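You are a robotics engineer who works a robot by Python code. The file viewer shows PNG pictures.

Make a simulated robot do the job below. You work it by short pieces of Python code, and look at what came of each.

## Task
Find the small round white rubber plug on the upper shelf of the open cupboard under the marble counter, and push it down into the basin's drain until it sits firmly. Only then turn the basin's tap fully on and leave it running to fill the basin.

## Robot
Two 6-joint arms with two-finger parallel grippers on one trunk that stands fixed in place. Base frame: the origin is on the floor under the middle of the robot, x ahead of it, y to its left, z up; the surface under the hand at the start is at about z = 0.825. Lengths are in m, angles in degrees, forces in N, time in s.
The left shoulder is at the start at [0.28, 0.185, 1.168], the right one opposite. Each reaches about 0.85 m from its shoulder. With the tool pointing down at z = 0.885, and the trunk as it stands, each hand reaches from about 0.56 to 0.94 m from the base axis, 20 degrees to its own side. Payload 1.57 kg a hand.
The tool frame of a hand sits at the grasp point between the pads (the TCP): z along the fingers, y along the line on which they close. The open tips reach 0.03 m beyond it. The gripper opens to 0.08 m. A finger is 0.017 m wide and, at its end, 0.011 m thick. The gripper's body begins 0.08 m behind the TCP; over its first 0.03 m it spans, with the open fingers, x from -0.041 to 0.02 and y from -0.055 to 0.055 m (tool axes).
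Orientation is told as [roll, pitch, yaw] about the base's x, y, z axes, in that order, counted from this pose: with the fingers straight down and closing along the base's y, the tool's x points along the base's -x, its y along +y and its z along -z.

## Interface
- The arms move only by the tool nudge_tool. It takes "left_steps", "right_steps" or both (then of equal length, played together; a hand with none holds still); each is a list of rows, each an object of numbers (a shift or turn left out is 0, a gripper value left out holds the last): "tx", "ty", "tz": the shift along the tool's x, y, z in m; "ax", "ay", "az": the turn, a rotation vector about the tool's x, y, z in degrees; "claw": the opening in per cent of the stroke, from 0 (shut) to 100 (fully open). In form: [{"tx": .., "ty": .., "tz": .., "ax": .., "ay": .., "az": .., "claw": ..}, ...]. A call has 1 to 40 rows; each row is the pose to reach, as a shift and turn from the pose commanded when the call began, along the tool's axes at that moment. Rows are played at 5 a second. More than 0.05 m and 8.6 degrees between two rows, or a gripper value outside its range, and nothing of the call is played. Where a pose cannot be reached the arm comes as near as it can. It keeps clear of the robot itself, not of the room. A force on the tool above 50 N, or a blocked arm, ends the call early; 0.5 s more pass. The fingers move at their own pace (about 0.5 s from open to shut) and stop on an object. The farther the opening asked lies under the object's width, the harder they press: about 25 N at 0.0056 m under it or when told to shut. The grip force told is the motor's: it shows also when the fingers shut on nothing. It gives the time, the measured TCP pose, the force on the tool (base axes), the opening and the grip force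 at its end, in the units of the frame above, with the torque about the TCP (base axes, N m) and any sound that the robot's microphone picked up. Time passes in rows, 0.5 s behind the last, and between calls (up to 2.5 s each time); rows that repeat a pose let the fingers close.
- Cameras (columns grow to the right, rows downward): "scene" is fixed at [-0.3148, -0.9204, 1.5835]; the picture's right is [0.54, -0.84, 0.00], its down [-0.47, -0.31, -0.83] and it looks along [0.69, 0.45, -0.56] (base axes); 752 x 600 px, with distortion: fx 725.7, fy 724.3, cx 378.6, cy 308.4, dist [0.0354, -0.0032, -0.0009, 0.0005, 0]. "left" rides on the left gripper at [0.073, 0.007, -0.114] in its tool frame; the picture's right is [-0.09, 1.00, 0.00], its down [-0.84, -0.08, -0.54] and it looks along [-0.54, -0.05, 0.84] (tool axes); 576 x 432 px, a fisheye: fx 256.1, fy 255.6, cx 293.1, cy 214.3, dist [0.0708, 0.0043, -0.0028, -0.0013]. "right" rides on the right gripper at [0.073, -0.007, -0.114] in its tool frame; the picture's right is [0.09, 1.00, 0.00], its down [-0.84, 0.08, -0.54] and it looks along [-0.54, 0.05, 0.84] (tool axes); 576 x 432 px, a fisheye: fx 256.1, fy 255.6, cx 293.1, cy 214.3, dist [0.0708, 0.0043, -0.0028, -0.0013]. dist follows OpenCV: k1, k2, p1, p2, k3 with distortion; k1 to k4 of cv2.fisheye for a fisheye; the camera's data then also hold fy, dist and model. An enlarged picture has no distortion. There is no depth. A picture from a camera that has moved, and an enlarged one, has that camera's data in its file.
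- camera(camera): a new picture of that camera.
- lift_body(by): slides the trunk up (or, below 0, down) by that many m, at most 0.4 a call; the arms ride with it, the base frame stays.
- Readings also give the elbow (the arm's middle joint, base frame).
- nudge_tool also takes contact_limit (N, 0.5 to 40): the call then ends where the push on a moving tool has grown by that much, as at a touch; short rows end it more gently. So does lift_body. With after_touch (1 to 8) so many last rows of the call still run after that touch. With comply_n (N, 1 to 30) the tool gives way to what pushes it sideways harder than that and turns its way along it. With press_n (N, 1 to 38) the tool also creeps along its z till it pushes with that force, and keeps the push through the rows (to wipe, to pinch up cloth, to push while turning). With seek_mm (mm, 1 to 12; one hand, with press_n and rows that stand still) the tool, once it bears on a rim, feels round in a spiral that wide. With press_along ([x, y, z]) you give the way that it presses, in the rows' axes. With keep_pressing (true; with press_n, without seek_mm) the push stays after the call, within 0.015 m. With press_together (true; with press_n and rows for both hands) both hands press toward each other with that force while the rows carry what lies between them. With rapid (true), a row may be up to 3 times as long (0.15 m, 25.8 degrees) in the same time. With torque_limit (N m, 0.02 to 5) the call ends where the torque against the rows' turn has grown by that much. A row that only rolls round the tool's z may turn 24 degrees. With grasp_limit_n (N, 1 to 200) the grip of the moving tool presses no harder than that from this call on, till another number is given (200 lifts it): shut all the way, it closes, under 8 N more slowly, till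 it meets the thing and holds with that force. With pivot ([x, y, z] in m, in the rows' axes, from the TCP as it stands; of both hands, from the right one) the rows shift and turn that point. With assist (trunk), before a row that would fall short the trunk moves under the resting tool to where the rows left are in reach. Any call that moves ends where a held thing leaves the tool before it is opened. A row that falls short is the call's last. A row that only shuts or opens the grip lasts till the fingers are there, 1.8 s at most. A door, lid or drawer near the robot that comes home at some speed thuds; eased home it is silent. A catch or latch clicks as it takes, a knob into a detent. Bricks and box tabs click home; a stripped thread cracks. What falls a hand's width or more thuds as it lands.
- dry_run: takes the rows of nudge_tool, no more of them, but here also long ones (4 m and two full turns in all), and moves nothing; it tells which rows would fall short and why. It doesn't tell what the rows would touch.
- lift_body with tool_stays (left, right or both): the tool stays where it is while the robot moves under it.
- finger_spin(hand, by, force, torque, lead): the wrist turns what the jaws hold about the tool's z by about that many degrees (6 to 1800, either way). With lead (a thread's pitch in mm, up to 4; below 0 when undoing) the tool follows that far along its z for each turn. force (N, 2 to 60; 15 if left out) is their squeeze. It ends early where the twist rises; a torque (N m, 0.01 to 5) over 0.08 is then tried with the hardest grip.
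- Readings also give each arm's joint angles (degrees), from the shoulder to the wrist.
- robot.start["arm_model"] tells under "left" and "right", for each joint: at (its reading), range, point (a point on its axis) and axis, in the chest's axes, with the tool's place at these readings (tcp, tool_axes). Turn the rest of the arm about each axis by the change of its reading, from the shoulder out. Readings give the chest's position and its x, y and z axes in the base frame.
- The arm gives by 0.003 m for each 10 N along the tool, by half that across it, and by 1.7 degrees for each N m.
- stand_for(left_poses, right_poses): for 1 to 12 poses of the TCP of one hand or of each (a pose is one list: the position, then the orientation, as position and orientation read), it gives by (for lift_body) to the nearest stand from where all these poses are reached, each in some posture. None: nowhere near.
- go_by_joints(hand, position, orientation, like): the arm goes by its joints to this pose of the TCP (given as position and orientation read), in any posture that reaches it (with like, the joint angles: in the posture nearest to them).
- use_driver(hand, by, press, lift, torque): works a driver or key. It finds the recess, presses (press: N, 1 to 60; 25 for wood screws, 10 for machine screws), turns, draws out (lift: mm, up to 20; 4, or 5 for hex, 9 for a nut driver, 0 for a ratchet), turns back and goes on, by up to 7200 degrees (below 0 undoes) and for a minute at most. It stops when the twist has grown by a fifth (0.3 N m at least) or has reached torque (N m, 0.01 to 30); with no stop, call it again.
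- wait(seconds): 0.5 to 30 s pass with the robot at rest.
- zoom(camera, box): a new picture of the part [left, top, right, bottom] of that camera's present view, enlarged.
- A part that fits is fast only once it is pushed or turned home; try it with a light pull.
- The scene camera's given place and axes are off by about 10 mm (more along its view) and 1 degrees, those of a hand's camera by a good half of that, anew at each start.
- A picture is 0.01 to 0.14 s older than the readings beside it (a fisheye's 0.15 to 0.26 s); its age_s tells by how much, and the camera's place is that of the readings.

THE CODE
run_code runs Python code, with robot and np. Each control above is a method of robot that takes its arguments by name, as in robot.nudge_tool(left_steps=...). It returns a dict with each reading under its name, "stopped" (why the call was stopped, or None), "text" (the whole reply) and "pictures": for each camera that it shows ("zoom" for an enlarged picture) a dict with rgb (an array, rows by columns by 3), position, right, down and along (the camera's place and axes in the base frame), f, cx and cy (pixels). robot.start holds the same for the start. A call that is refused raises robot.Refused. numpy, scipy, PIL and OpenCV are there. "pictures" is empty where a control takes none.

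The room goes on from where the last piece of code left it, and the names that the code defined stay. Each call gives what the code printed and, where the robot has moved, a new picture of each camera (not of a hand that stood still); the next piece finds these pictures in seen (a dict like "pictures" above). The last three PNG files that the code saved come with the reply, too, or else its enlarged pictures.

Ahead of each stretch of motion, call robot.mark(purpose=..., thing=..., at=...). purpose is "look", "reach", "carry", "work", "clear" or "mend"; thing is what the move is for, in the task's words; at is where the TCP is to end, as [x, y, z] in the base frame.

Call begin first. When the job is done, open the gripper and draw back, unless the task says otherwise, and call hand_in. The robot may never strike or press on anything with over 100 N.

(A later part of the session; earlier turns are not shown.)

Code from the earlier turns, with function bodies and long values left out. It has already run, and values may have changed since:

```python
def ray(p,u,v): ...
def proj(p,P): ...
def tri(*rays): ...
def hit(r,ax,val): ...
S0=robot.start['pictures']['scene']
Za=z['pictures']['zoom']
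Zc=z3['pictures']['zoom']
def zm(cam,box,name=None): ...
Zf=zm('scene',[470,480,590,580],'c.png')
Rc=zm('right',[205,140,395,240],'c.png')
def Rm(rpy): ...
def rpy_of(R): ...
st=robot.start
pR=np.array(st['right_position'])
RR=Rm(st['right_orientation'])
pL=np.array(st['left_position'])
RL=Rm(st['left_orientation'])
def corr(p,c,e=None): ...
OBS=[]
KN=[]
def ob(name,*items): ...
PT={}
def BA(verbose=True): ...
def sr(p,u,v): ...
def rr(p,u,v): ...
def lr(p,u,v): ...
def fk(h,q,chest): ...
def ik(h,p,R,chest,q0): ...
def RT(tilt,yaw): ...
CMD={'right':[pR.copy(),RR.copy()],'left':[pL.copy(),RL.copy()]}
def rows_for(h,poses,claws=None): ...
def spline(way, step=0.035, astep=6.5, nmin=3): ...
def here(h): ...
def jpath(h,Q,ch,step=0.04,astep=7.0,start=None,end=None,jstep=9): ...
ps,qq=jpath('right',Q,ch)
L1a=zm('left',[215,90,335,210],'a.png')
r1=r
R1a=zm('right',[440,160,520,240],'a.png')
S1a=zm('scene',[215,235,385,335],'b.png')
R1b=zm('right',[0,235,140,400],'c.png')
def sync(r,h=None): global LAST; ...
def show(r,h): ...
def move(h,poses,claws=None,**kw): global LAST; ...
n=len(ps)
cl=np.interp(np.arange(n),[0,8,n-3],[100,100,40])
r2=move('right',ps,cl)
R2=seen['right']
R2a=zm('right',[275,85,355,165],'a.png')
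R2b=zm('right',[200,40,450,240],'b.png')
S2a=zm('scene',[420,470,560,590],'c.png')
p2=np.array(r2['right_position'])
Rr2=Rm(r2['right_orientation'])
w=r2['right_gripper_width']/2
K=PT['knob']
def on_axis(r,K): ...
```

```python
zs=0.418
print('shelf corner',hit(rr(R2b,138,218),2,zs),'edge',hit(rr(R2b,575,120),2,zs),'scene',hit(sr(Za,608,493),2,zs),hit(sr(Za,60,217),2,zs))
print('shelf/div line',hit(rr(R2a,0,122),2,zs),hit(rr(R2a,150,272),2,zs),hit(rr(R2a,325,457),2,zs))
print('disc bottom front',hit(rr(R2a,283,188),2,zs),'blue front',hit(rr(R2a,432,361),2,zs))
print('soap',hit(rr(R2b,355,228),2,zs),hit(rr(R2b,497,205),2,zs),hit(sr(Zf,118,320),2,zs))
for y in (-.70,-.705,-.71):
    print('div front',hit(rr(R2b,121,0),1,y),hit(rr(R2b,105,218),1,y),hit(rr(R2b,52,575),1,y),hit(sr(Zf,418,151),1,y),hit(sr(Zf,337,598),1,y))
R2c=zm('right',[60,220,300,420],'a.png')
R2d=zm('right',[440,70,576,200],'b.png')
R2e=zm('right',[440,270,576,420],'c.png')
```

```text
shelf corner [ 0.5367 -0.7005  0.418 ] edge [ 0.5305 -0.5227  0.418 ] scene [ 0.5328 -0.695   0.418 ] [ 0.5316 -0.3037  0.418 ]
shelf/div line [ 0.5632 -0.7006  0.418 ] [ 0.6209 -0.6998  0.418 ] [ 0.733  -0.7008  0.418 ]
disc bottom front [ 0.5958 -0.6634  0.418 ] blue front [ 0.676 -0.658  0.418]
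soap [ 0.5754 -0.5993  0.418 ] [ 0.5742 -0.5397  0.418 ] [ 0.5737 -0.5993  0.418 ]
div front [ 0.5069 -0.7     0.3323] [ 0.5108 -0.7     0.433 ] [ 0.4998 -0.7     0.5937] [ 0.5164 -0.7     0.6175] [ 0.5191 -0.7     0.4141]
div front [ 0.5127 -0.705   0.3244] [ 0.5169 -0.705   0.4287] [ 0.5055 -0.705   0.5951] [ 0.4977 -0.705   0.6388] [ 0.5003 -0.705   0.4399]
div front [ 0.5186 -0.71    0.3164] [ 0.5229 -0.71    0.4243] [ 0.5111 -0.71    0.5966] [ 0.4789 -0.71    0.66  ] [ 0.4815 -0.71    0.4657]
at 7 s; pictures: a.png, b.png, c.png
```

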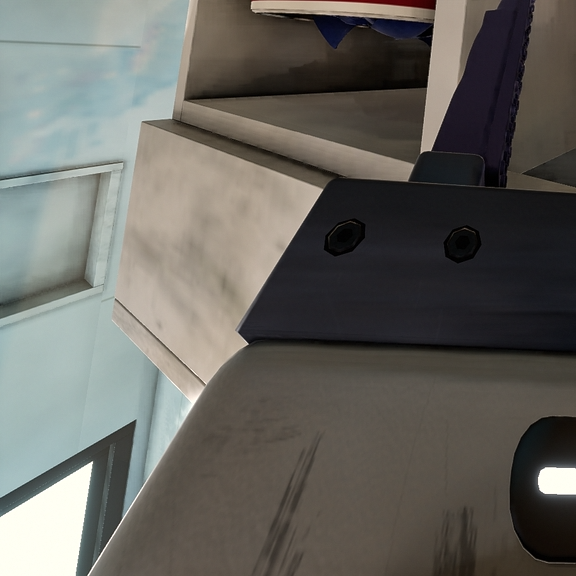

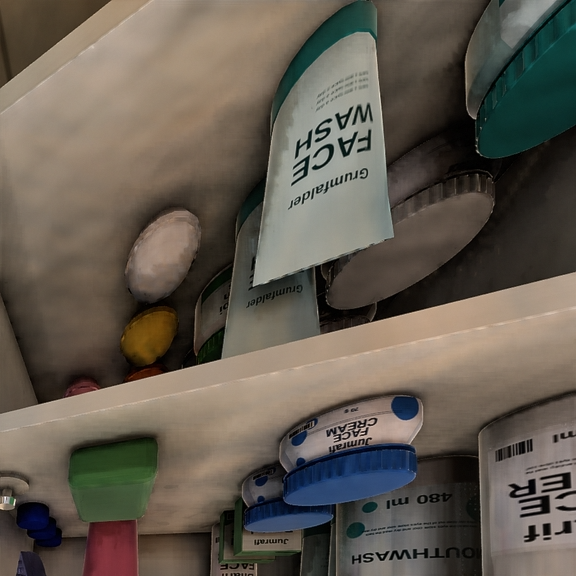

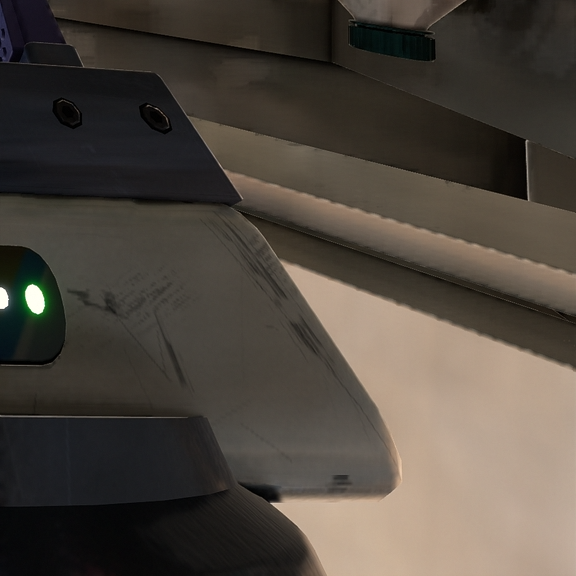

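```python
Rg=RT(55,-22);G=np.array([K[0],K[1],0.439]);pg=G-0.023*Rg[:,2]
q,e=ik('right',pg,Rg,np.array([.2816,0,.959]),r2['right_joint angles']);print(q,e,fk('right',q,np.array([.2816,0,.959]))[2])
robot.mark(purpose="reach",thing="small round white rubber plug",at=[float(x) for x in pg])
r3=robot.lift_body(by=-0.06);print(r3['text'])
CMD['right'][0]=CMD['right'][0]+[0,0,-.06];sync(r3,'left')
R3a=zm('right',[275,140,355,220],'a.png')
L3a=zm('left',[225,115,315,205],'b.png')
```

```text
[ 70.4516 103.5908   0.      58.4334 -61.0018 -44.4907  19.2396] 1.3758930306846349e-13 [[ 0.2815 -0.185   0.8591]
 [ 0.2815 -0.185   0.9591]
 [ 0.3136 -0.2753  0.9359]
 [ 0.3856 -0.4781  0.8474]
 [ 0.4066 -0.5371  0.7697]
 [ 0.427  -0.5947  0.5812]
 [ 0.4802 -0.6161  0.541 ]]
t: 8.5
left_position: [0.5489, 0.0725, 0.9607]
left_orientation: [0.1, 0.0, 0.0]
left_ft_force: [0.2, -0.5, 0.4]
left_moment: [-0.01, 0.0, 0.02]
left_gripper_width: 0.0803
left_grasp_force: 0.1
left_joint angles: [-22.6, -3.4, 0.0, 120.7, 0.0, 62.7, 22.6]
left_elbow: [0.2923, 0.1774, 1.2872]
right_position: [0.4671, -0.616, 0.4842]
right_orientation: [-0.1, -54.9, -27.9]
right_ft_force: [0.3, -0.2, -0.1]
right_moment: [0.05, 0.0, -0.03]
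right_gripper_width: 0.0321
right_grasp_force: 0.0
right_joint angles: [86.0, 92.7, 0.0, 90.7, -56.0, -56.7, -3.5]
right_elbow: [0.3034, -0.5111, 0.908]
trunk travel left (down, up): [-0.553, 0.437]
chest position: [0.2798, 0.0001, 0.9582]
chest axes: [[1.0, 0.0, -0.0001], [0.0, 1.0, 0.0001], [0.0001, -0.0001, 1.0]]
at 9 s; pictures: scene, right, left, a.png, b.png
```

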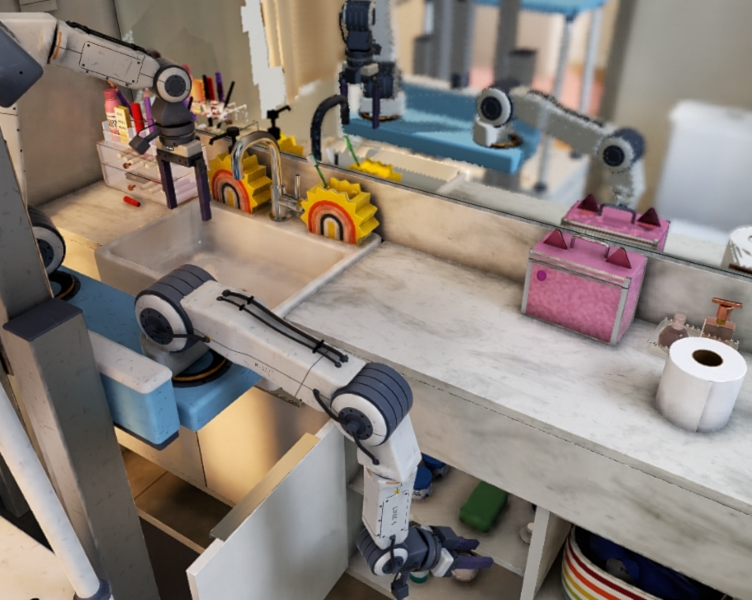

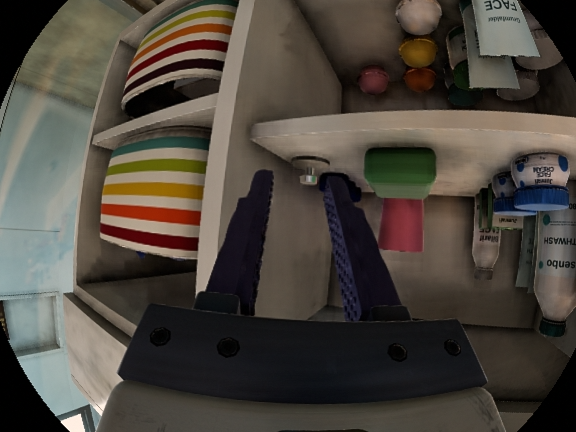

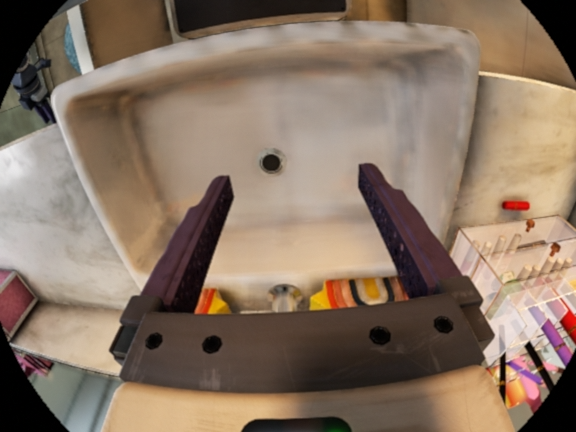

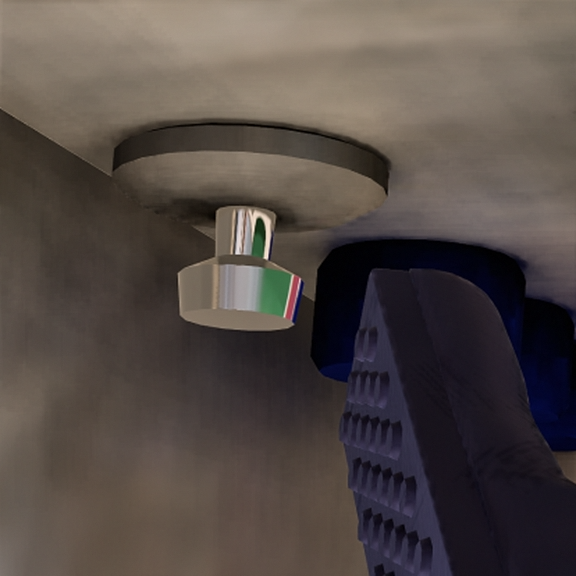

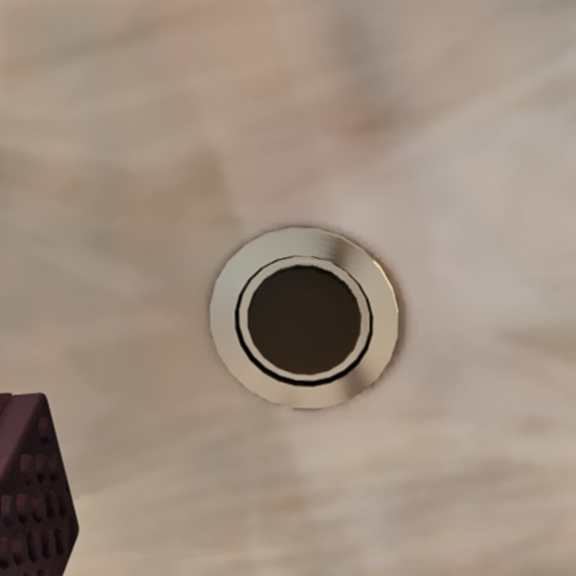

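```python
print('hand only',tri(rr(R2a,272,387),rr(R3a,238,319)))
ob('knob',('right',R3a,238,319));ob('drain',('left',L3a,304,317.5))
ob('disc',('right',R2a,282,272),('right',R3a,250,196))
KN[:]=[k for k in KN if k[0]=='scene']
b=.0008
for tp,uv in [([.0085,-.0399-b,.03],(95,228)),([-.0085,-.0399-b,.03],(97,297)),([.0085,.0399+b,.03],(474,264)),([-.0085,.0399+b,.03],(457,328))]:
    KN.append(('right',Rc,uv[0],uv[1],pR+RR@tp,3))
for tp,uv in [([.0085,-.04-b,.03],(124,227)),([-.0085,-.04-b,.03],(139,288)),([.0085,.04+b,.03],(477,196)),([-.0085,.04+b,.03],(474,260))]:
    KN.append(('left',Zc,uv[0],uv[1],pL+RL@tp,3))
for tp,uv in [([.0085,-w-b,.03],(167,388)),([.0085,w+b,.03],(269,398)),([-.0085,w+b,.03],(260,441))]:
    KN.append(('right',R2b,uv[0],uv[1],p2+Rr2@tp,2))
BA();K=PT['knob']
for nm,a,b_ in [('disc top',(112,177),(388,197)),('disc bot',(113,150),(390,168)),('head low',(178,273),(306,281)),('head top',(181,316),(296,322)),('stem top',(216,254),(273,257))]:
    A=on_axis(rr(R3a,*a),K);B=on_axis(rr(R3a,*b_),K);print(nm,(A+B)/2,np.linalg.norm(A-B))
print(hit(rr(R3a,0,109),2,PT['disc'][2]-.005),hit(rr(R3a,110,175),2,PT['disc'][2]-.005),hit(rr(R2a,150,272),2,PT['disc'][2]-.005))
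D=PT['drain']
for a,b_ in [((210,318),(399,318)),((235,320),(374,320)),((247,320),(362,320))]: print(np.linalg.norm(hit(lr(L3a,*a),2,D[2])-hit(lr(L3a,*b_),2,D[2])))
```

```text
hand only (array([ 0.6328, -0.6789,  0.4378]), [0.0017, 0.0017])
scene [-0.0007  0.0168  0.0013] [ 0.242   0.0431 -0.3489]
left [-0.0018  0.005  -0.0002] [-0.0805  0.1263  0.5794]
right [-0.0042  0.0028  0.0007] [ 0.3244  0.1121 -0.7075]
boxbl [ 0.7336 -0.5516  0.8238] [[0.1, -0.2], [0.6, 0.6], [-0.7, -1.5]]
ccorner [ 0.4881 -0.1985  0.8215] [[-0.6, -0.1], [-0.4, 0.1]]
disc [ 0.6272 -0.6766  0.417 ] [[-1.8, -0.1], [2.2, 0.1]]
dot [ 0.7304 -0.5794  0.9173] [[0.2, -0.3], [0.7, 0.2], [-0.5, -0.5]]
drain [0.6152 0.0347 0.7235] [[0.4, 0.6], [0.3, -0.2], [-1.0, -0.2], [-0.4, -2.4], [0.7, 0.4], [0.2, -0.4], [0.6, 0.8]]
ear1 [ 0.7653 -0.5837  0.9925] [[-0.1, 0.1], [-0.0, 0.1]]
ear2 [ 0.7606 -0.6943  0.993 ] [[-0.1, 0.3], [-0.0, 0.2]]
h1 [ 0.4339 -0.3132  0.63  ] [[-0.0, 0.0], [-0.0, 0.0]]
h2 [ 0.4329 -0.281   0.6264] [[0.5, 0.0], [0.4, -0.2]]
knob [ 0.616  -0.6719  0.4423] [[-1.3, -2.5], [0.2, -0.1], [2.4, 2.1]]
levertip [ 0.771  -0.0164  0.9524] [[0.2, -0.2], [0.1, -0.2]]
pump [0.7689 0.1528 1.0174] [[-2.3, -0.7], [-0.3, 0.7], [-0.3, -0.4]]
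spout [0.657  0.04   0.9729] [[0.5, 1.3], [-0.1, 0.7], [0.6, -0.1]]
[[-0.4, -0.1], [0.6, 0.1], [-0.3, -0.2], [1.0, 0.1], [0.2, -0.5], [-1.4, -0.7], [-1.1, 0.7], [0.2, 0.3], [-0.8, 0.9], [0.8, -0.7], [0.6, 0.2], [0.8, -0.1], [0.1, 1.1], [0.0, -0.1], [0.4, 0.6], [-0.2, -0.8], [-0.3, 0.0], [-1.2, 0.0], [-1.8, 0.0], [-1.5, 0.7]]
disc top [ 0.6136 -0.6731  0.419 ] 0.045881677751269084
disc bot [ 0.6135 -0.6732  0.4143] 0.0460566503219666
head low [ 0.6149 -0.6736  0.4338] 0.021314076955311557
head top [ 0.615  -0.6736  0.4409] 0.019120428603307774
stem top [ 0.6152 -0.6736  0.4301] 0.009500568780085991
[ 0.5884 -0.7074  0.412 ] [ 0.6287 -0.7068  0.412 ] [ 0.6318 -0.7058  0.412 ]
0.04594396243393028
0.033814571870851705
0.02797608376074109
at 9 s; pictures: none, as the robot has not moved
```

```python
for P in (R2,R2a,R2b,R3a,seen['right']): print(P['position'],P['along'],P['right'],P['f'],P['cx'],P['cy'])
Mc=np.array([[0.0923,0.9957,0],[-0.8364,0.0775,-0.5427],[-0.5402,0.0502,0.84]]).T
for r_ in (st,r1,r2,r3):
    p_,R_=np.array(r_['right_position']),Rm(r_['right_orientation']);print(p_+R_@[.0734,-.007,-.1139],R_@Mc[:,2], fk('right',r_['right_joint angles'],np.array(r_['chest position']))[0],p_)
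R3b=zm('right',[285,145,335,195],'a.png')
R3c=zm('right',[200,90,450,290],'b.png')
S3a=zm('scene',[420,490,560,600],'c.png')
```

```text
[ 0.3437 -0.5577  0.5506] [ 0.9047 -0.4239 -0.0422] [ 0.42    0.9042 -0.0765] 256.1 293.1 214.3
[ 0.3437 -0.5577  0.5506] [ 0.9047 -0.4239 -0.0422] [ 0.42    0.9042 -0.0765] 1615.8 136.2 891.2
[ 0.3437 -0.5577  0.5506] [ 0.9047 -0.4239 -0.0422] [ 0.42    0.9042 -0.0765] 470.9 203.3 468.8
[ 0.3442 -0.5589  0.4894] [ 0.9043 -0.4248 -0.0419] [ 0.421   0.9037 -0.0775] 1775.1 129.2 535.8
[ 0.3442 -0.5589  0.4894] [ 0.9043 -0.4248 -0.0419] [ 0.421   0.9037 -0.0775] 256.1 293.1 214.3
[ 0.461  -0.2985  1.2116] [ 0.5402  0.0502 -0.84  ] [ 0.533  -0.2922  1.0973] [ 0.5344 -0.2915  1.0977]
[ 0.461  -0.2995  1.0626] [ 0.5417  0.0502 -0.8391] [ 0.5363 -0.292   0.9497] [ 0.5346 -0.2925  0.9488]
[ 0.3436 -0.559   0.5504] [ 0.9047 -0.4239 -0.0411] [ 0.468  -0.6161  0.5453] [ 0.4664 -0.6163  0.545 ]
[ 0.3443 -0.5587  0.4896] [ 0.9047 -0.4239 -0.0411] [ 0.4662 -0.6153  0.4849] [ 0.4671 -0.616   0.4842]
at 9 s; pictures: a.png, b.png, c.png
```

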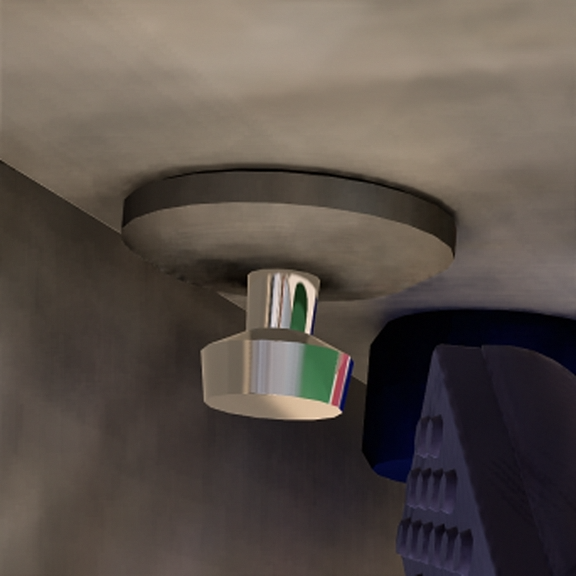

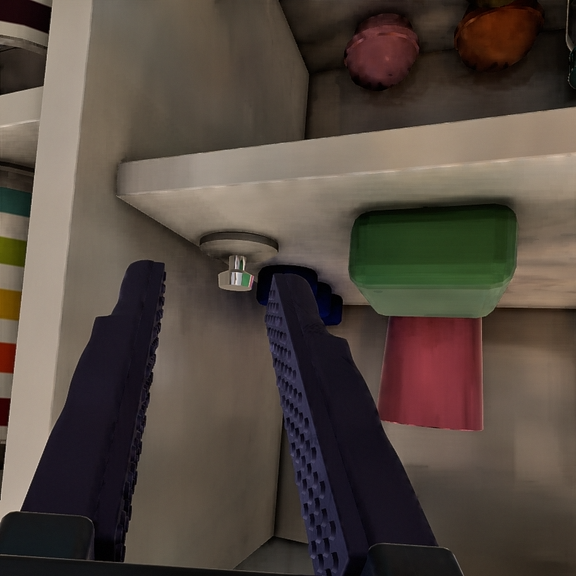

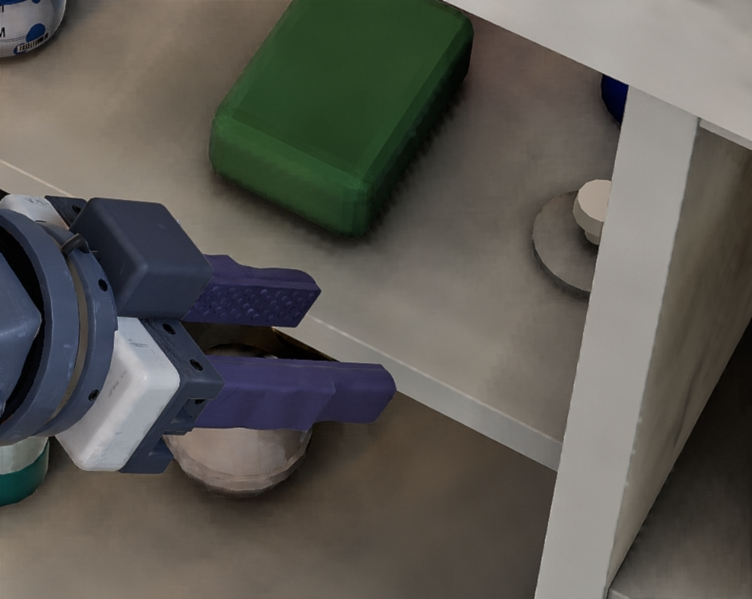

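```python
Rg=RT(55,-22);hd=np.array([np.cos(np.radians(-22)),np.sin(np.radians(-22)),0])
G=np.array([.6155,-.672,0.436]);pg=G-0.022*Rg[:,2]
p4=pg-0.036*hd+[0,0,.003]
ps=spline([here('right'),np.r_[p4,0,-55,-22]],step=0.02)
r4=move('right',ps,[38]*len(ps));print(p4)
R4a=zm('right',[240,110,360,230],'a.png')
S4a=zm('scene',[460,480,570,580],'b.png')
```

```text
t 10.6 stopped None
right_position: [0.5637, -0.6491, 0.4515]
right_orientation: [0.1, -54.9, -22.4]
right_ft_force: [0.3, -0.5, -0.8]
right_moment: [0.01, -0.01, -0.01]
right_gripper_width: 0.0321
right_grasp_force: 0.0
right_joint angles: [74.0, 101.4, 0.0, 66.6, -59.8, -48.1, 12.8]
right_elbow: [0.3666, -0.4877, 0.856]
right joints allow a turn about the tool's z of: [160.0, -180.0]
trunk travel left (down, up): [-0.553, 0.437]
chest position: [0.2798, 0.0001, 0.9581]
[ 0.5654 -0.6518  0.4516]
at 11 s; pictures: scene, right, a.png, b.png
```

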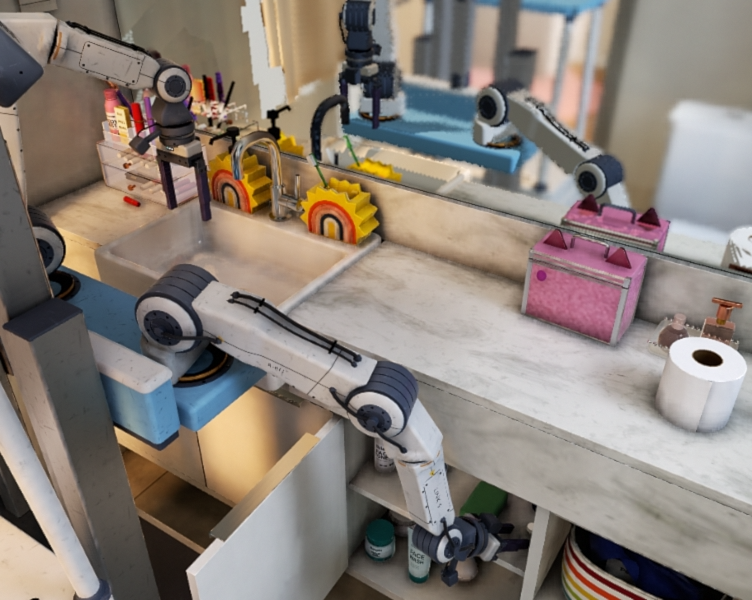

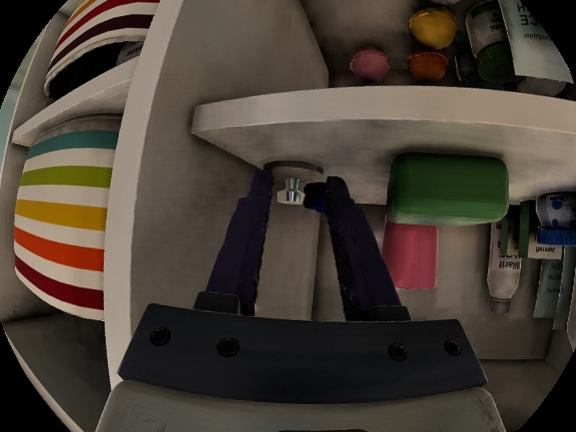

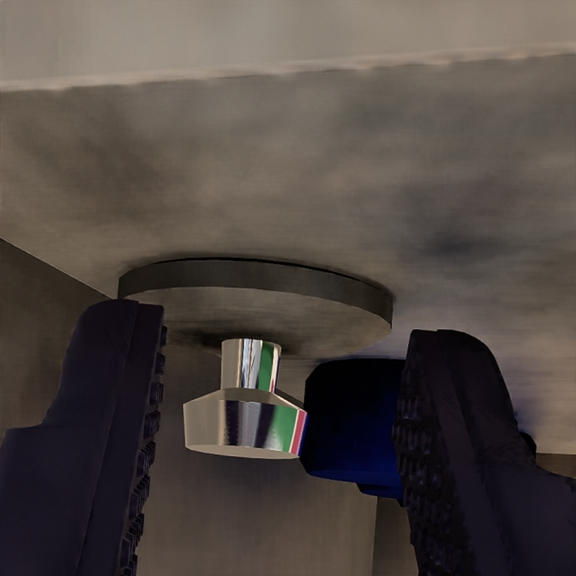

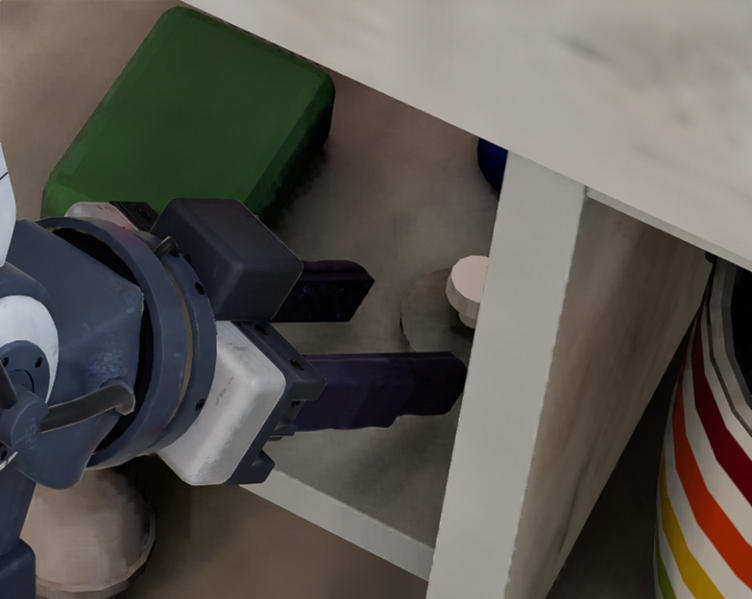

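```python
def ang(P,a,b): return np.arccos(rr(P,*a)[1]@rr(P,*b)[1])
def ctr(P,a,b,dia):
    o,d1=rr(P,*a);d2=rr(P,*b)[1];d=(d1+d2)/np.linalg.norm(d1+d2);return o+d*dia/2/np.sin(ang(P,a,b)/2)
for dia in (.044,.045,.046,.047):
    print(dia,ctr(R2a,(158,264),(406,272),dia),ctr(R3b,(121,234),(456,259),dia),ctr(R4a,(117,308),(392,326),dia))
p4m=np.array(r4['right_position']);R4m=Rm(r4['right_orientation'])
ob('knob',('right',R4a,243,451))
for tp,uv in [([-.0085,w+b,.03],(375,279)),([.0085,w+b,.03],(349,321)),([-.0085,-w-b,.03],(450,352))]:
    print(proj(corr(S4a,'scene'),p4m+R4m@tp),uv);KN.append(('scene',S4a,uv[0],uv[1],p4m+R4m@tp,4))
for tp,uv in [([.0085,-w-b,.03],(163,305)),([.0085,w+b,.03],(411,330))]:
    print(proj(corr(R4a,'right'),p4m+R4m@tp),uv)
BA(False);K=PT['knob'];print(K,tri(rr(R4a,243,451),sr(Zf,386,279)))
Hc=on_axis(rr(R4a,245,408),K);print('head rim',Hc,'tool',R4m.T@(Hc-p4m),'disc',on_axis(rr(R4a,254,317),K))
zs=on_axis(rr(R4a,254,317),K)[2]-.0055
print(zs,hit(rr(R4a,0,238),2,zs),hit(rr(R4a,108,297),2,zs),hit(rr(R2a,150,272),2,zs))
print(R4m.T@(R4a['position']-p4m))
```

```text
0.044 [ 0.6053 -0.6666  0.427 ] [ 0.6025 -0.6686  0.422 ] [ 0.6079 -0.6716  0.422 ]
0.045 [ 0.6112 -0.669   0.4241] [ 0.6084 -0.671   0.4204] [ 0.6119 -0.673   0.4211]
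0.046 [ 0.6172 -0.6714  0.4212] [ 0.6143 -0.6734  0.4188] [ 0.6158 -0.6745  0.4202]
0.047 [ 0.6232 -0.6738  0.4184] [ 0.6202 -0.6758  0.4172] [ 0.6198 -0.6759  0.4194]
[372.8167 282.5324] (375, 279)
[345.6679 325.0809] (349, 321)
[447.2592 353.9807] (450, 352)
[169.3604 302.0476] (163, 305)
[417.1552 326.6518] (411, 330)
[ 0.6139 -0.6724  0.4431] (array([ 0.613 , -0.6728,  0.4434]), [0.0006, 0.0006])
head rim [ 0.6134 -0.6738  0.436 ] tool [-0.0191 -0.004   0.0542] disc [ 0.6134 -0.6736  0.4207]
0.41523233200298615 [ 0.5857 -0.7057  0.4152] [ 0.6231 -0.7059  0.4152] [ 0.6249 -0.7023  0.4152]
[ 0.0734 -0.0076 -0.1144]
at 11 s; pictures: none, as the robot has not moved
```

```python
p0,R0c=CMD['right']
sh=np.array([-.0183,-.0028,.0328])
ps=[(p0+R0c@(sh*[a,b_,a]),R0c) for a,b_ in [(.2,.5),(.45,1),(.7,1),(.9,1),(1,1)]]
r5=move('right',ps,[36]*5,contact_limit=5)
R5a=zm('right',[240,110,360,230],'a.png')
S5a=zm('scene',[460,480,570,580],'b.png')
```

```text
t 12.6 stopped None
right_position: [0.5975, -0.6671, 0.4472]
right_orientation: [0.1, -55.2, -22.2]
right_ft_force: [0.1, 0.5, 5.2]
right_moment: [0.01, -0.08, -0.01]
right_gripper_width: 0.0291
right_grasp_force: 0.0
right_joint angles: [70.4, 104.7, 0.0, 56.3, -61.6, -44.1, 20.4]
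right_elbow: [0.382, -0.4733, 0.8425]
right joints allow a turn about the tool's z of: [150.0, -190.0]
trunk travel left (down, up): [-0.553, 0.437]
chest position: [0.2797, 0.0002, 0.9582]
at 13 s; pictures: scene, right, a.png, b.png
```

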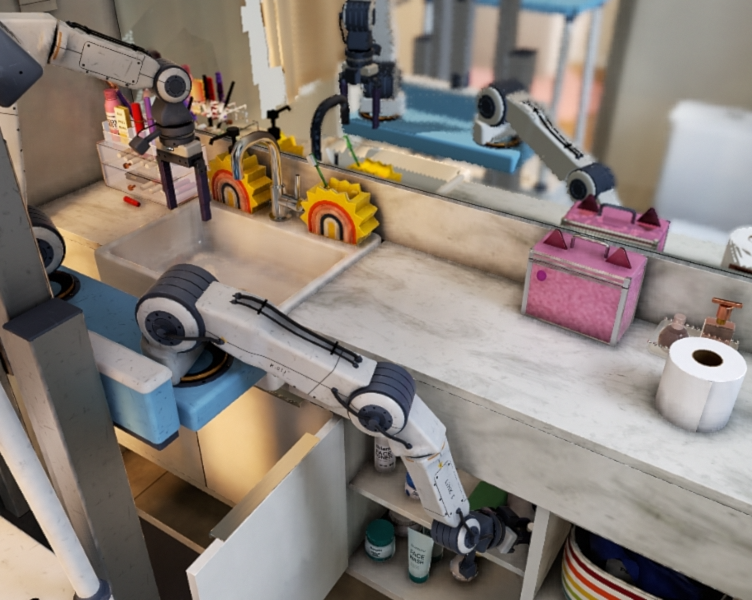

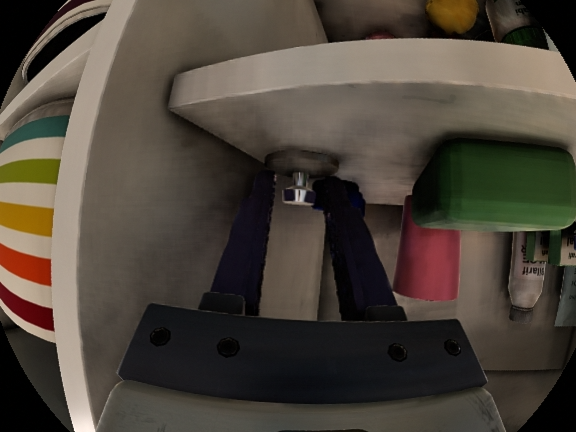

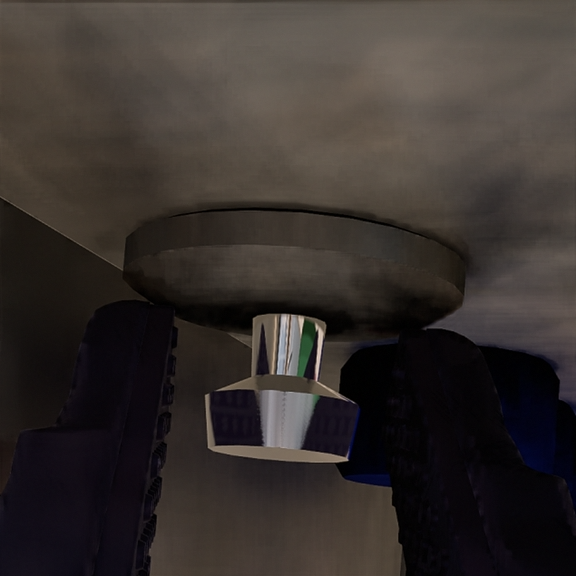

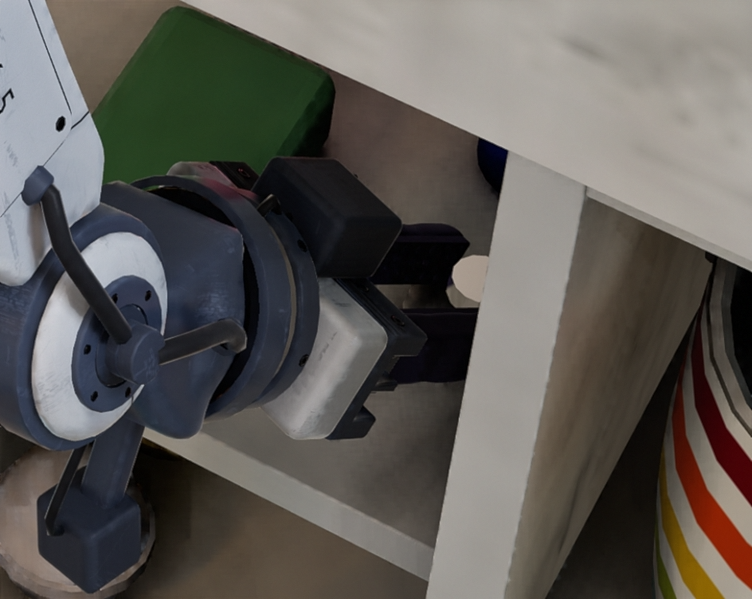

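```python
p5m=np.array(r5['right_position']);R5m=Rm(r5['right_orientation'])
c=ctr(R5a,(123,270),(465,294),.0457);print('disc',c,R5m.T@(c-p5m))
hc=on_axis(rr(R5a,282,399),c);print('head',hc,R5m.T@(hc-p5m), 'low corner z',(p5m+R5m@[.0085,0,.03])[2])
p0,R0c=CMD['right']
p6=p0+[0,0,.0012]
r6=move('right',[(p6,R0c)]*3,[36,0,0])
R6a=zm('right',[240,110,360,230],'a.png')
S6a=zm('scene',[460,480,570,580],'b.png')
```

```text
disc [ 0.6154 -0.6752  0.4201] [ 0.011  -0.0008  0.0316]
head [ 0.6153 -0.6753  0.436 ] [-0.002  -0.0009  0.0225] low corner z 0.4230988507692181
t 13.4 stopped None
right_position: [0.598, -0.6674, 0.4476]
right_orientation: [0.0, -55.4, -22.1]
right_ft_force: [1.8, -1.8, 2.5]
right_mean force: [0.91, 0.21, 3.3]
right_moment: [-0.02, -0.04, 0.02]
right_gripper_width: 0.0196
right_grasp_force: 25.2
right_joint angles: [70.4, 104.7, 0.0, 56.3, -61.5, -44.3, 20.3]
right_elbow: [0.3821, -0.4776, 0.8416]
right joints allow a turn about the tool's z of: [150.0, -190.0]
trunk travel left (down, up): [-0.553, 0.437]
chest position: [0.2797, 0.0002, 0.9581]
at 13 s; pictures: scene, right, a.png, b.png
```

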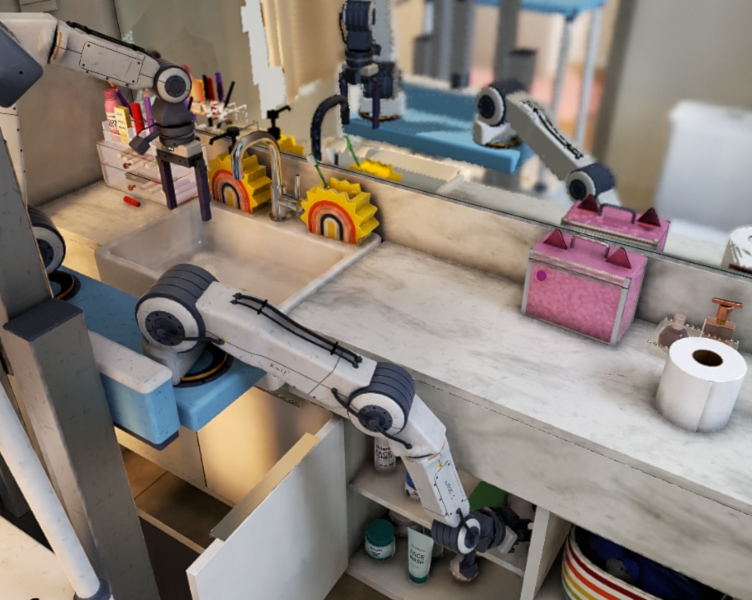

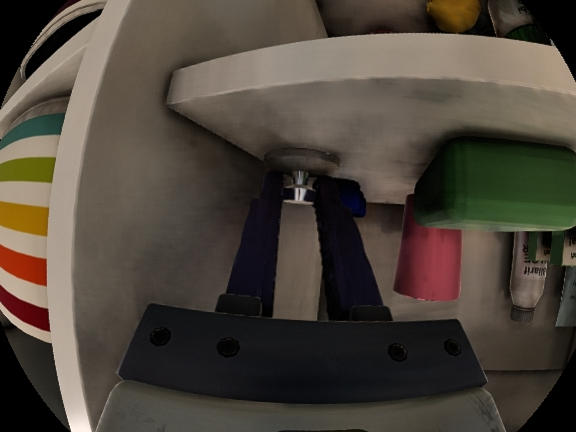

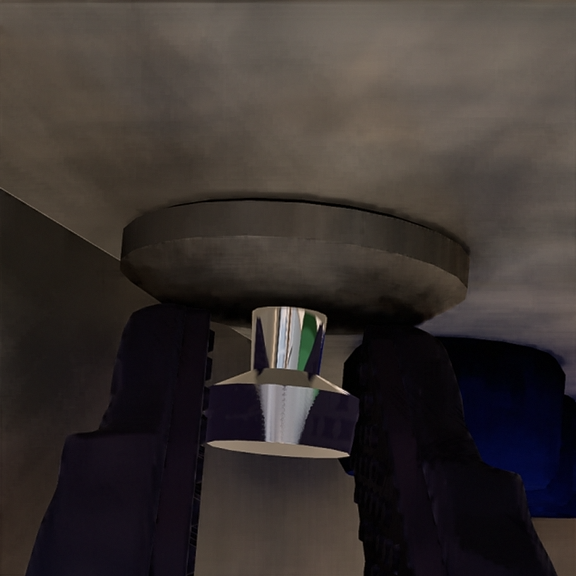

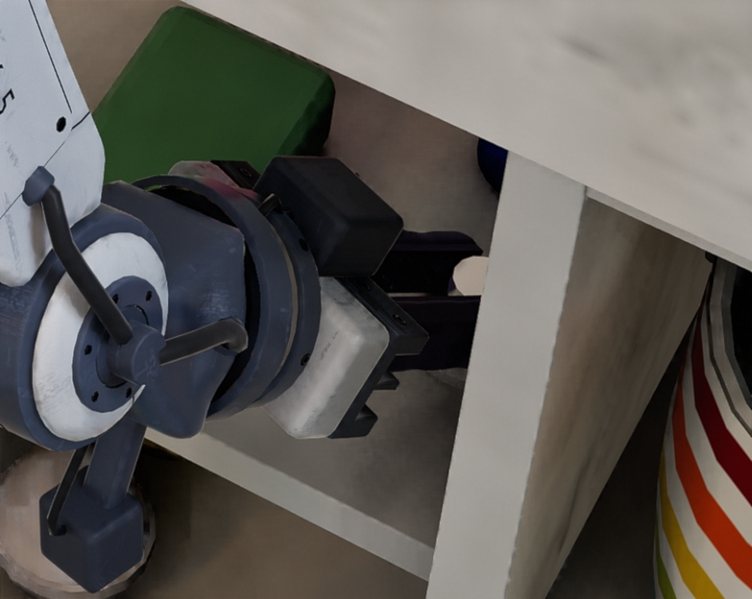

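```python
p6m=np.array(r6['right_position']);R6m=Rm(r6['right_orientation'])
c=ctr(R6a,(120,262),(467,285),.0457);disc_t=R6m.T@(c-p6m);print('disc top in tool',disc_t)
D=PT['drain'];Rd=RT(55,55);pd=D+[0,0,.005]-Rd@disc_t;print(D,pd)
robot.mark(purpose="carry",thing="small round white rubber plug",at=[float(x) for x in pd])
p0=CMD['right'][0]
way=[here('right'),np.r_[p0+[-.012,.007,.018],0,-55,-22],[.50,-.622,.495,0,-55,-22],[.425,-.585,.535,0,-55,-19],[.40,-.56,.62,0,-55,-14]]
ps=spline(way,step=0.03)
print(robot.dry_run(right_steps=rows_for('right',ps))['text'])
r7=move('right',ps)
R7a=zm('right',[240,110,360,230],'a.png')
```

```text
disc top in tool [ 0.013  -0.0005  0.0309]
[0.6152 0.0347 0.7231] [0.6045 0.0204 0.7565]
every row is in reach
t 16.5 stopped None
right_position: [0.3994, -0.558, 0.6204]
right_orientation: [0.3, -54.9, -14.3]
right_ft_force: [-0.2, 0.3, -0.6]
right_moment: [0.0, 0.02, -0.02]
right_gripper_width: 0.0196
right_grasp_force: 24.6
right_joint angles: [100.3, 69.1, 0.0, 115.1, -83.5, -55.4, -4.9]
right_elbow: [0.2223, -0.5022, 1.0421]
right joints allow a turn about the tool's z of: [170.0, -160.0]
trunk travel left (down, up): [-0.553, 0.437]
chest position: [0.2798, 0.0001, 0.9581]
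at 16 s; pictures: scene, right, a.png
```

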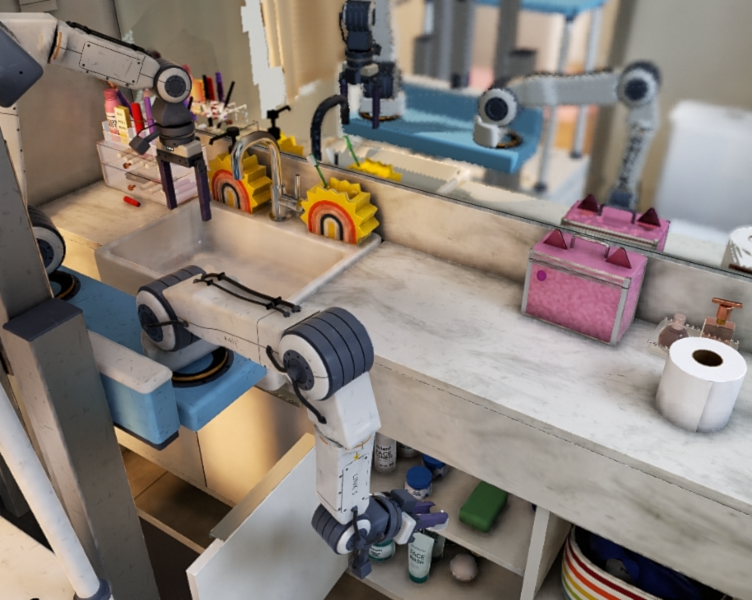

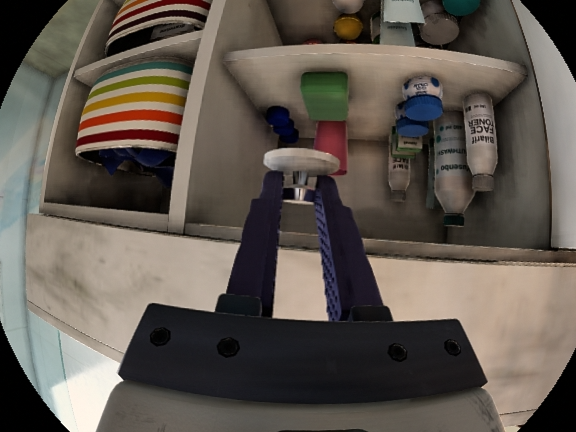

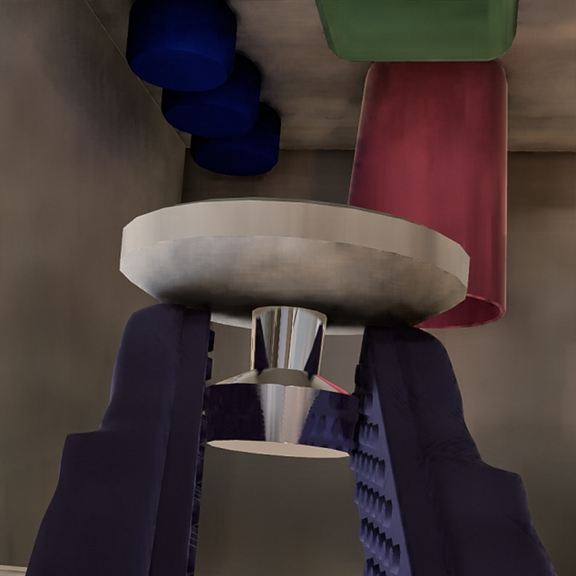

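```python
r8=robot.lift_body(by=0.27);show(r8,'right')
CMD['right'][0]=CMD['right'][0]+[0,0,.27];sync(r8,'left')
ch=np.array(r8['chest position'])
pa=pd+[0,0,.05]
way=[here('right'),[.49,-.46,.925,0,-55,0],[.585,-.24,.935,0,-55,25],[.607,-.04,.90,0,-55,48],np.r_[pa,0,-55,55]]
ps=spline(way,step=0.04);q=r8['right_joint angles']
for p,R in ps+[(pd,Rd)]:
    q,e=ik('right',p,R,ch,q);pts=fk('right',q,ch)[2]
    print(np.round(q),round(e,3),'plug',p+R@disc_t,'cam',p+R@[.08,-.007,-.132],'wr',pts[5],'el',pts[3])
print(robot.dry_run(right_steps=rows_for('right',ps+[(pd,Rd)]))['text'])
u,v=proj(S0,CMD['right'][0])
S8a=zm('scene',[int(u-110),int(v-70),int(u+70),int(v+80)],'a.png')
```

```text
t 20.2 stopped None
right_position: [0.3995, -0.5575, 0.8886]
right_orientation: [0.3, -54.9, -14.3]
right_ft_force: [0.0, 0.3, -1.0]
right_moment: [0.0, 0.0, 0.02]
right_gripper_width: 0.0196
right_grasp_force: 25.0
right_joint angles: [100.3, 69.2, 0.0, 115.1, -83.5, -55.4, -5.0]
right_elbow: [0.2235, -0.4976, 1.312]
trunk travel left (down, up): [-0.823, 0.167]
chest position: [0.2794, 0.0001, 1.2283]
[ 99.  68.   0. 116. -83. -55.  -6.] 0.0 plug [ 0.4265 -0.5563  0.8657] cam [ 0.2574 -0.5247  0.9043] wr [ 0.2294 -0.5112  1.0231] el [ 0.2311 -0.4998  1.3164]
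[ 96.  67.   0. 119. -81. -56.  -8.] 0.0 plug [ 0.4447 -0.5387  0.8739] cam [ 0.2744 -0.5145  0.9125] wr [ 0.2458 -0.5022  1.0313] el [ 0.2461 -0.4993  1.3248]
[ 92.  65.   0. 124. -79. -56. -11.] 0.0 plug [ 0.4707 -0.5108  0.8851] cam [ 0.2993 -0.4979  0.9237] wr [ 0.2699 -0.4876  1.0425] el [ 0.2696 -0.4973  1.3359]
[ 87.  63.   0. 128. -77. -57. -14.] 0.0 plug [ 0.4949 -0.4802  0.8937] cam [ 0.3229 -0.4793  0.9323] wr [ 0.2929 -0.471   1.0511] el [ 0.294  -0.4943  1.3437]
[ 83.  63.   0. 132. -75. -58. -17.] 0.0 plug [ 0.5161 -0.4466  0.8978] cam [ 0.3446 -0.4581  0.9364] wr [ 0.314  -0.4521  1.0552] el [ 0.3191 -0.4912  1.3461]
[ 77.  63.   0. 135. -72. -59. -21.] 0.0 plug [ 0.5357 -0.4118  0.9005] cam [ 0.3653 -0.4354  0.9391] wr [ 0.3344 -0.4314  1.0579] el [ 0.3467 -0.4864  1.3459]
[ 72.  63.   0. 138. -68. -61. -24.] 0.0 plug [ 0.5537 -0.3763  0.9026] cam [ 0.3853 -0.4114  0.9412] wr [ 0.3543 -0.4096  1.06  ] el [ 0.3772 -0.4785  1.3444]
[ 65.  64.   0. 141. -64. -63. -27.] 0.0 plug [ 0.5699 -0.3398  0.9044] cam [ 0.4043 -0.3863  0.943 ] wr [ 0.3732 -0.3867  1.0618] el [ 0.4103 -0.4664  1.3418]
[ 58.  64.   0. 143. -61. -65. -29.] 0.0 plug [ 0.5839 -0.3025  0.9056] cam [ 0.422  -0.3603  0.9442] wr [ 0.3909 -0.3628  1.063 ] el [ 0.445  -0.4489  1.3384]
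[ 50.  65.   0. 145. -57. -68. -30.] 0.0 plug [ 0.5951 -0.2641  0.9064] cam [ 0.4377 -0.3334  0.945 ] wr [ 0.4069 -0.3381  1.0638] el [ 0.4797 -0.4254  1.3344]
[ 42.  66.   0. 146. -53. -71. -31.] 0.0 plug [ 0.6026 -0.2249  0.9065] cam [ 0.4509 -0.3057  0.9451] wr [ 0.4205 -0.3127  1.0639] el [ 0.5125 -0.396   1.3299]
[ 34.  67.   0. 147. -50. -74. -31.] 0.0 plug [ 0.6081 -0.1853  0.9045] cam [ 0.4629 -0.2775  0.9431] wr [ 0.4332 -0.2868  1.0619] el [ 0.5431 -0.3595  1.3242]
[ 24.  68.   0. 146. -46. -76. -30.] 0.0 plug [ 0.6126 -0.1458  0.9003] cam [ 0.4749 -0.2489  0.9389] wr [ 0.446  -0.2604  1.0577] el [ 0.569  -0.3161  1.3183]
[ 15.  69.   0. 145. -43. -78. -28.] 0.0 plug [ 0.6161 -0.1065  0.894 ] cam [ 0.4868 -0.2199  0.9326] wr [ 0.4589 -0.2336  1.0514] el [ 0.5877 -0.2685  1.3128]
[  6.  70.   0. 143. -40. -79. -25.] 0.0 plug [ 0.6186 -0.0677  0.8852] cam [ 0.4983 -0.1905  0.9238] wr [ 0.4715 -0.2063  1.0426] el [ 0.5984 -0.2205  1.3069]
[ -2.  72.   0. 139. -37. -78. -22.] 0.0 plug [ 0.6194 -0.03    0.8728] cam [ 0.5085 -0.1614  0.9114] wr [ 0.4829 -0.1791  1.0302] el [ 0.6022 -0.1757  1.2984]
[ -7.  76.   0. 134. -35. -78. -20.] 0.0 plug [ 0.6185 -0.0002  0.8477] cam [ 0.5155 -0.1379  0.8863] wr [ 0.491  -0.1571  1.0051] el [ 0.6036 -0.1423  1.2758]
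[-11.  81.   0. 128. -34. -78. -19.] 0.0 plug [0.6172 0.0196 0.8141] cam [ 0.5197 -0.122   0.8526] wr [ 0.496  -0.1422  0.9715] el [ 0.6032 -0.121   1.2438]
[-13.  85.   0. 123. -34. -77. -19.] 0.0 plug [0.616  0.03   0.7902] cam [ 0.5214 -0.1136  0.8288] wr [ 0.4981 -0.1342  0.9476] el [ 0.6012 -0.1103  1.2214]
[-14.  87.   0. 121. -34. -77. -18.] 0.0 plug [0.6152 0.0347 0.7781] cam [ 0.5219 -0.1098  0.8167] wr [ 0.4988 -0.1306  0.9355] el [ 0.5996 -0.1057  1.21  ]
[-14.  95.   0. 111. -34. -76. -18.] 0.0 plug [0.6152 0.0347 0.7281] cam [ 0.5219 -0.1098  0.7667] wr [ 0.4988 -0.1306  0.8855] el [ 0.5937 -0.1071  1.1623]
every row is in reach
at 20 s; pictures: scene, right, left, a.png
```

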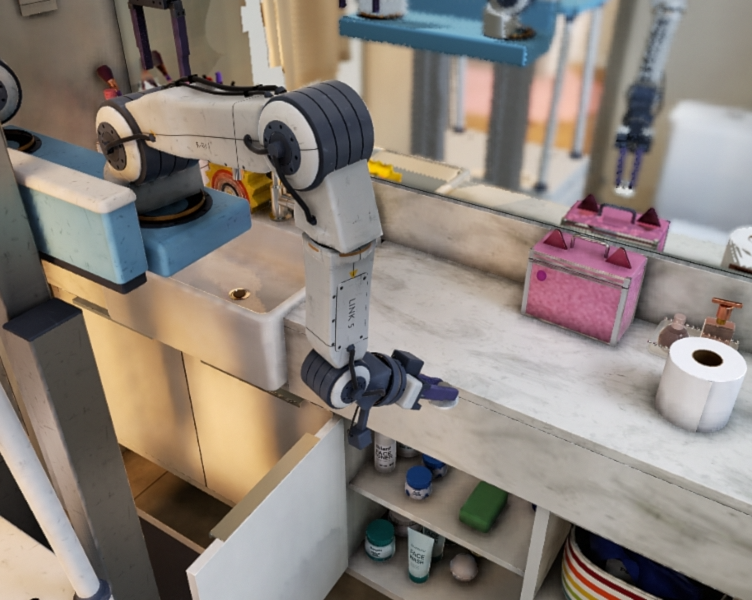

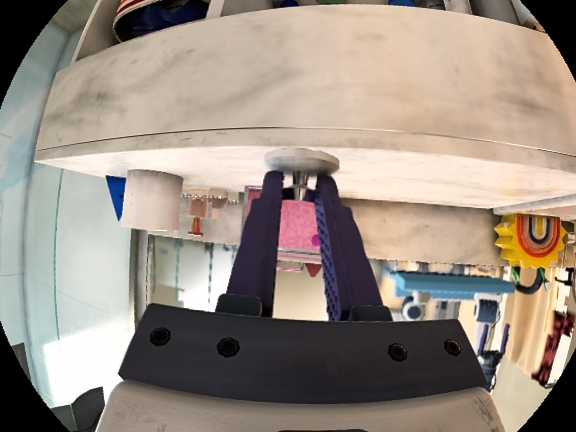

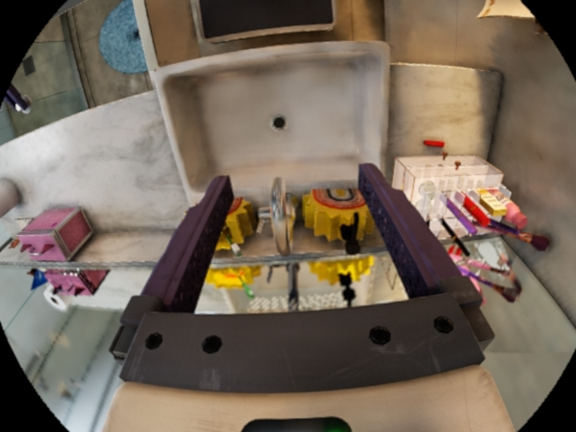

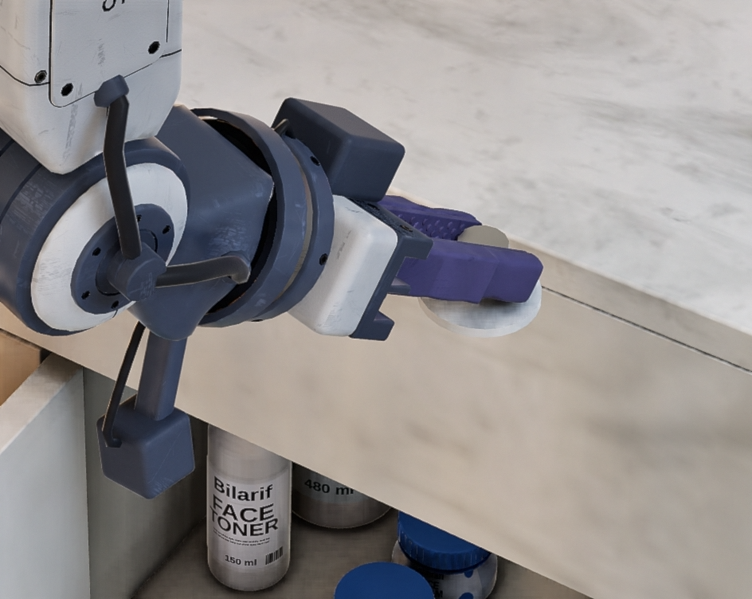

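```python
pa=pd+[0,0,.03]
way=[here('right'),[.50,-.47,.91,0,-55,0],[.605,-.25,.915,0,-55,26],[.615,-.05,.89,0,-55,48],np.r_[pa,0,-55,55]]
ps=spline(way,step=0.04);q=r8['right_joint angles'];mx=0
for p,R in ps:
    q,e=ik('right',p,R,ch,q);mx=max(mx,q[3])
print(mx,[np.round(p+R@[.08,-.007,-.132],3).tolist() for p,R in ps[-8:]])
assert mx<146
r9=move('right',ps);print(pa)
R9a=zm('right',[230,70,380,220],'a.png')
S9a=zm('scene',[185,235,310,335],'b.png')
L9a=zm('left',[240,85,320,165],'c.png')
```

```text
140.91156992789107 [[0.492, -0.254, 0.92], [0.501, -0.224, 0.915], [0.511, -0.193, 0.908], [0.519, -0.162, 0.896], [0.522, -0.139, 0.868], [0.523, -0.123, 0.833], [0.522, -0.114, 0.809], [0.522, -0.11, 0.797]]
t 24.7 stopped None
right_position: [0.6054, 0.0204, 0.7875]
right_orientation: [0.1, -55.2, 54.8]
right_ft_force: [-0.2, -0.4, -0.9]
right_moment: [0.0, -0.03, 0.02]
right_gripper_width: 0.0196
right_grasp_force: 24.8
right_joint angles: [-14.1, 90.2, 0.0, 117.2, -33.2, -77.3, -17.9]
right_elbow: [0.6003, -0.1047, 1.1907]
right joints allow a turn about the tool's z of: [190.0, -150.0]
trunk travel left (down, up): [-0.823, 0.167]
chest position: [0.2794, 0.0002, 1.2282]
[0.6045 0.0204 0.7865]
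at 25 s; pictures: scene, right, a.png, b.png, c.png
```

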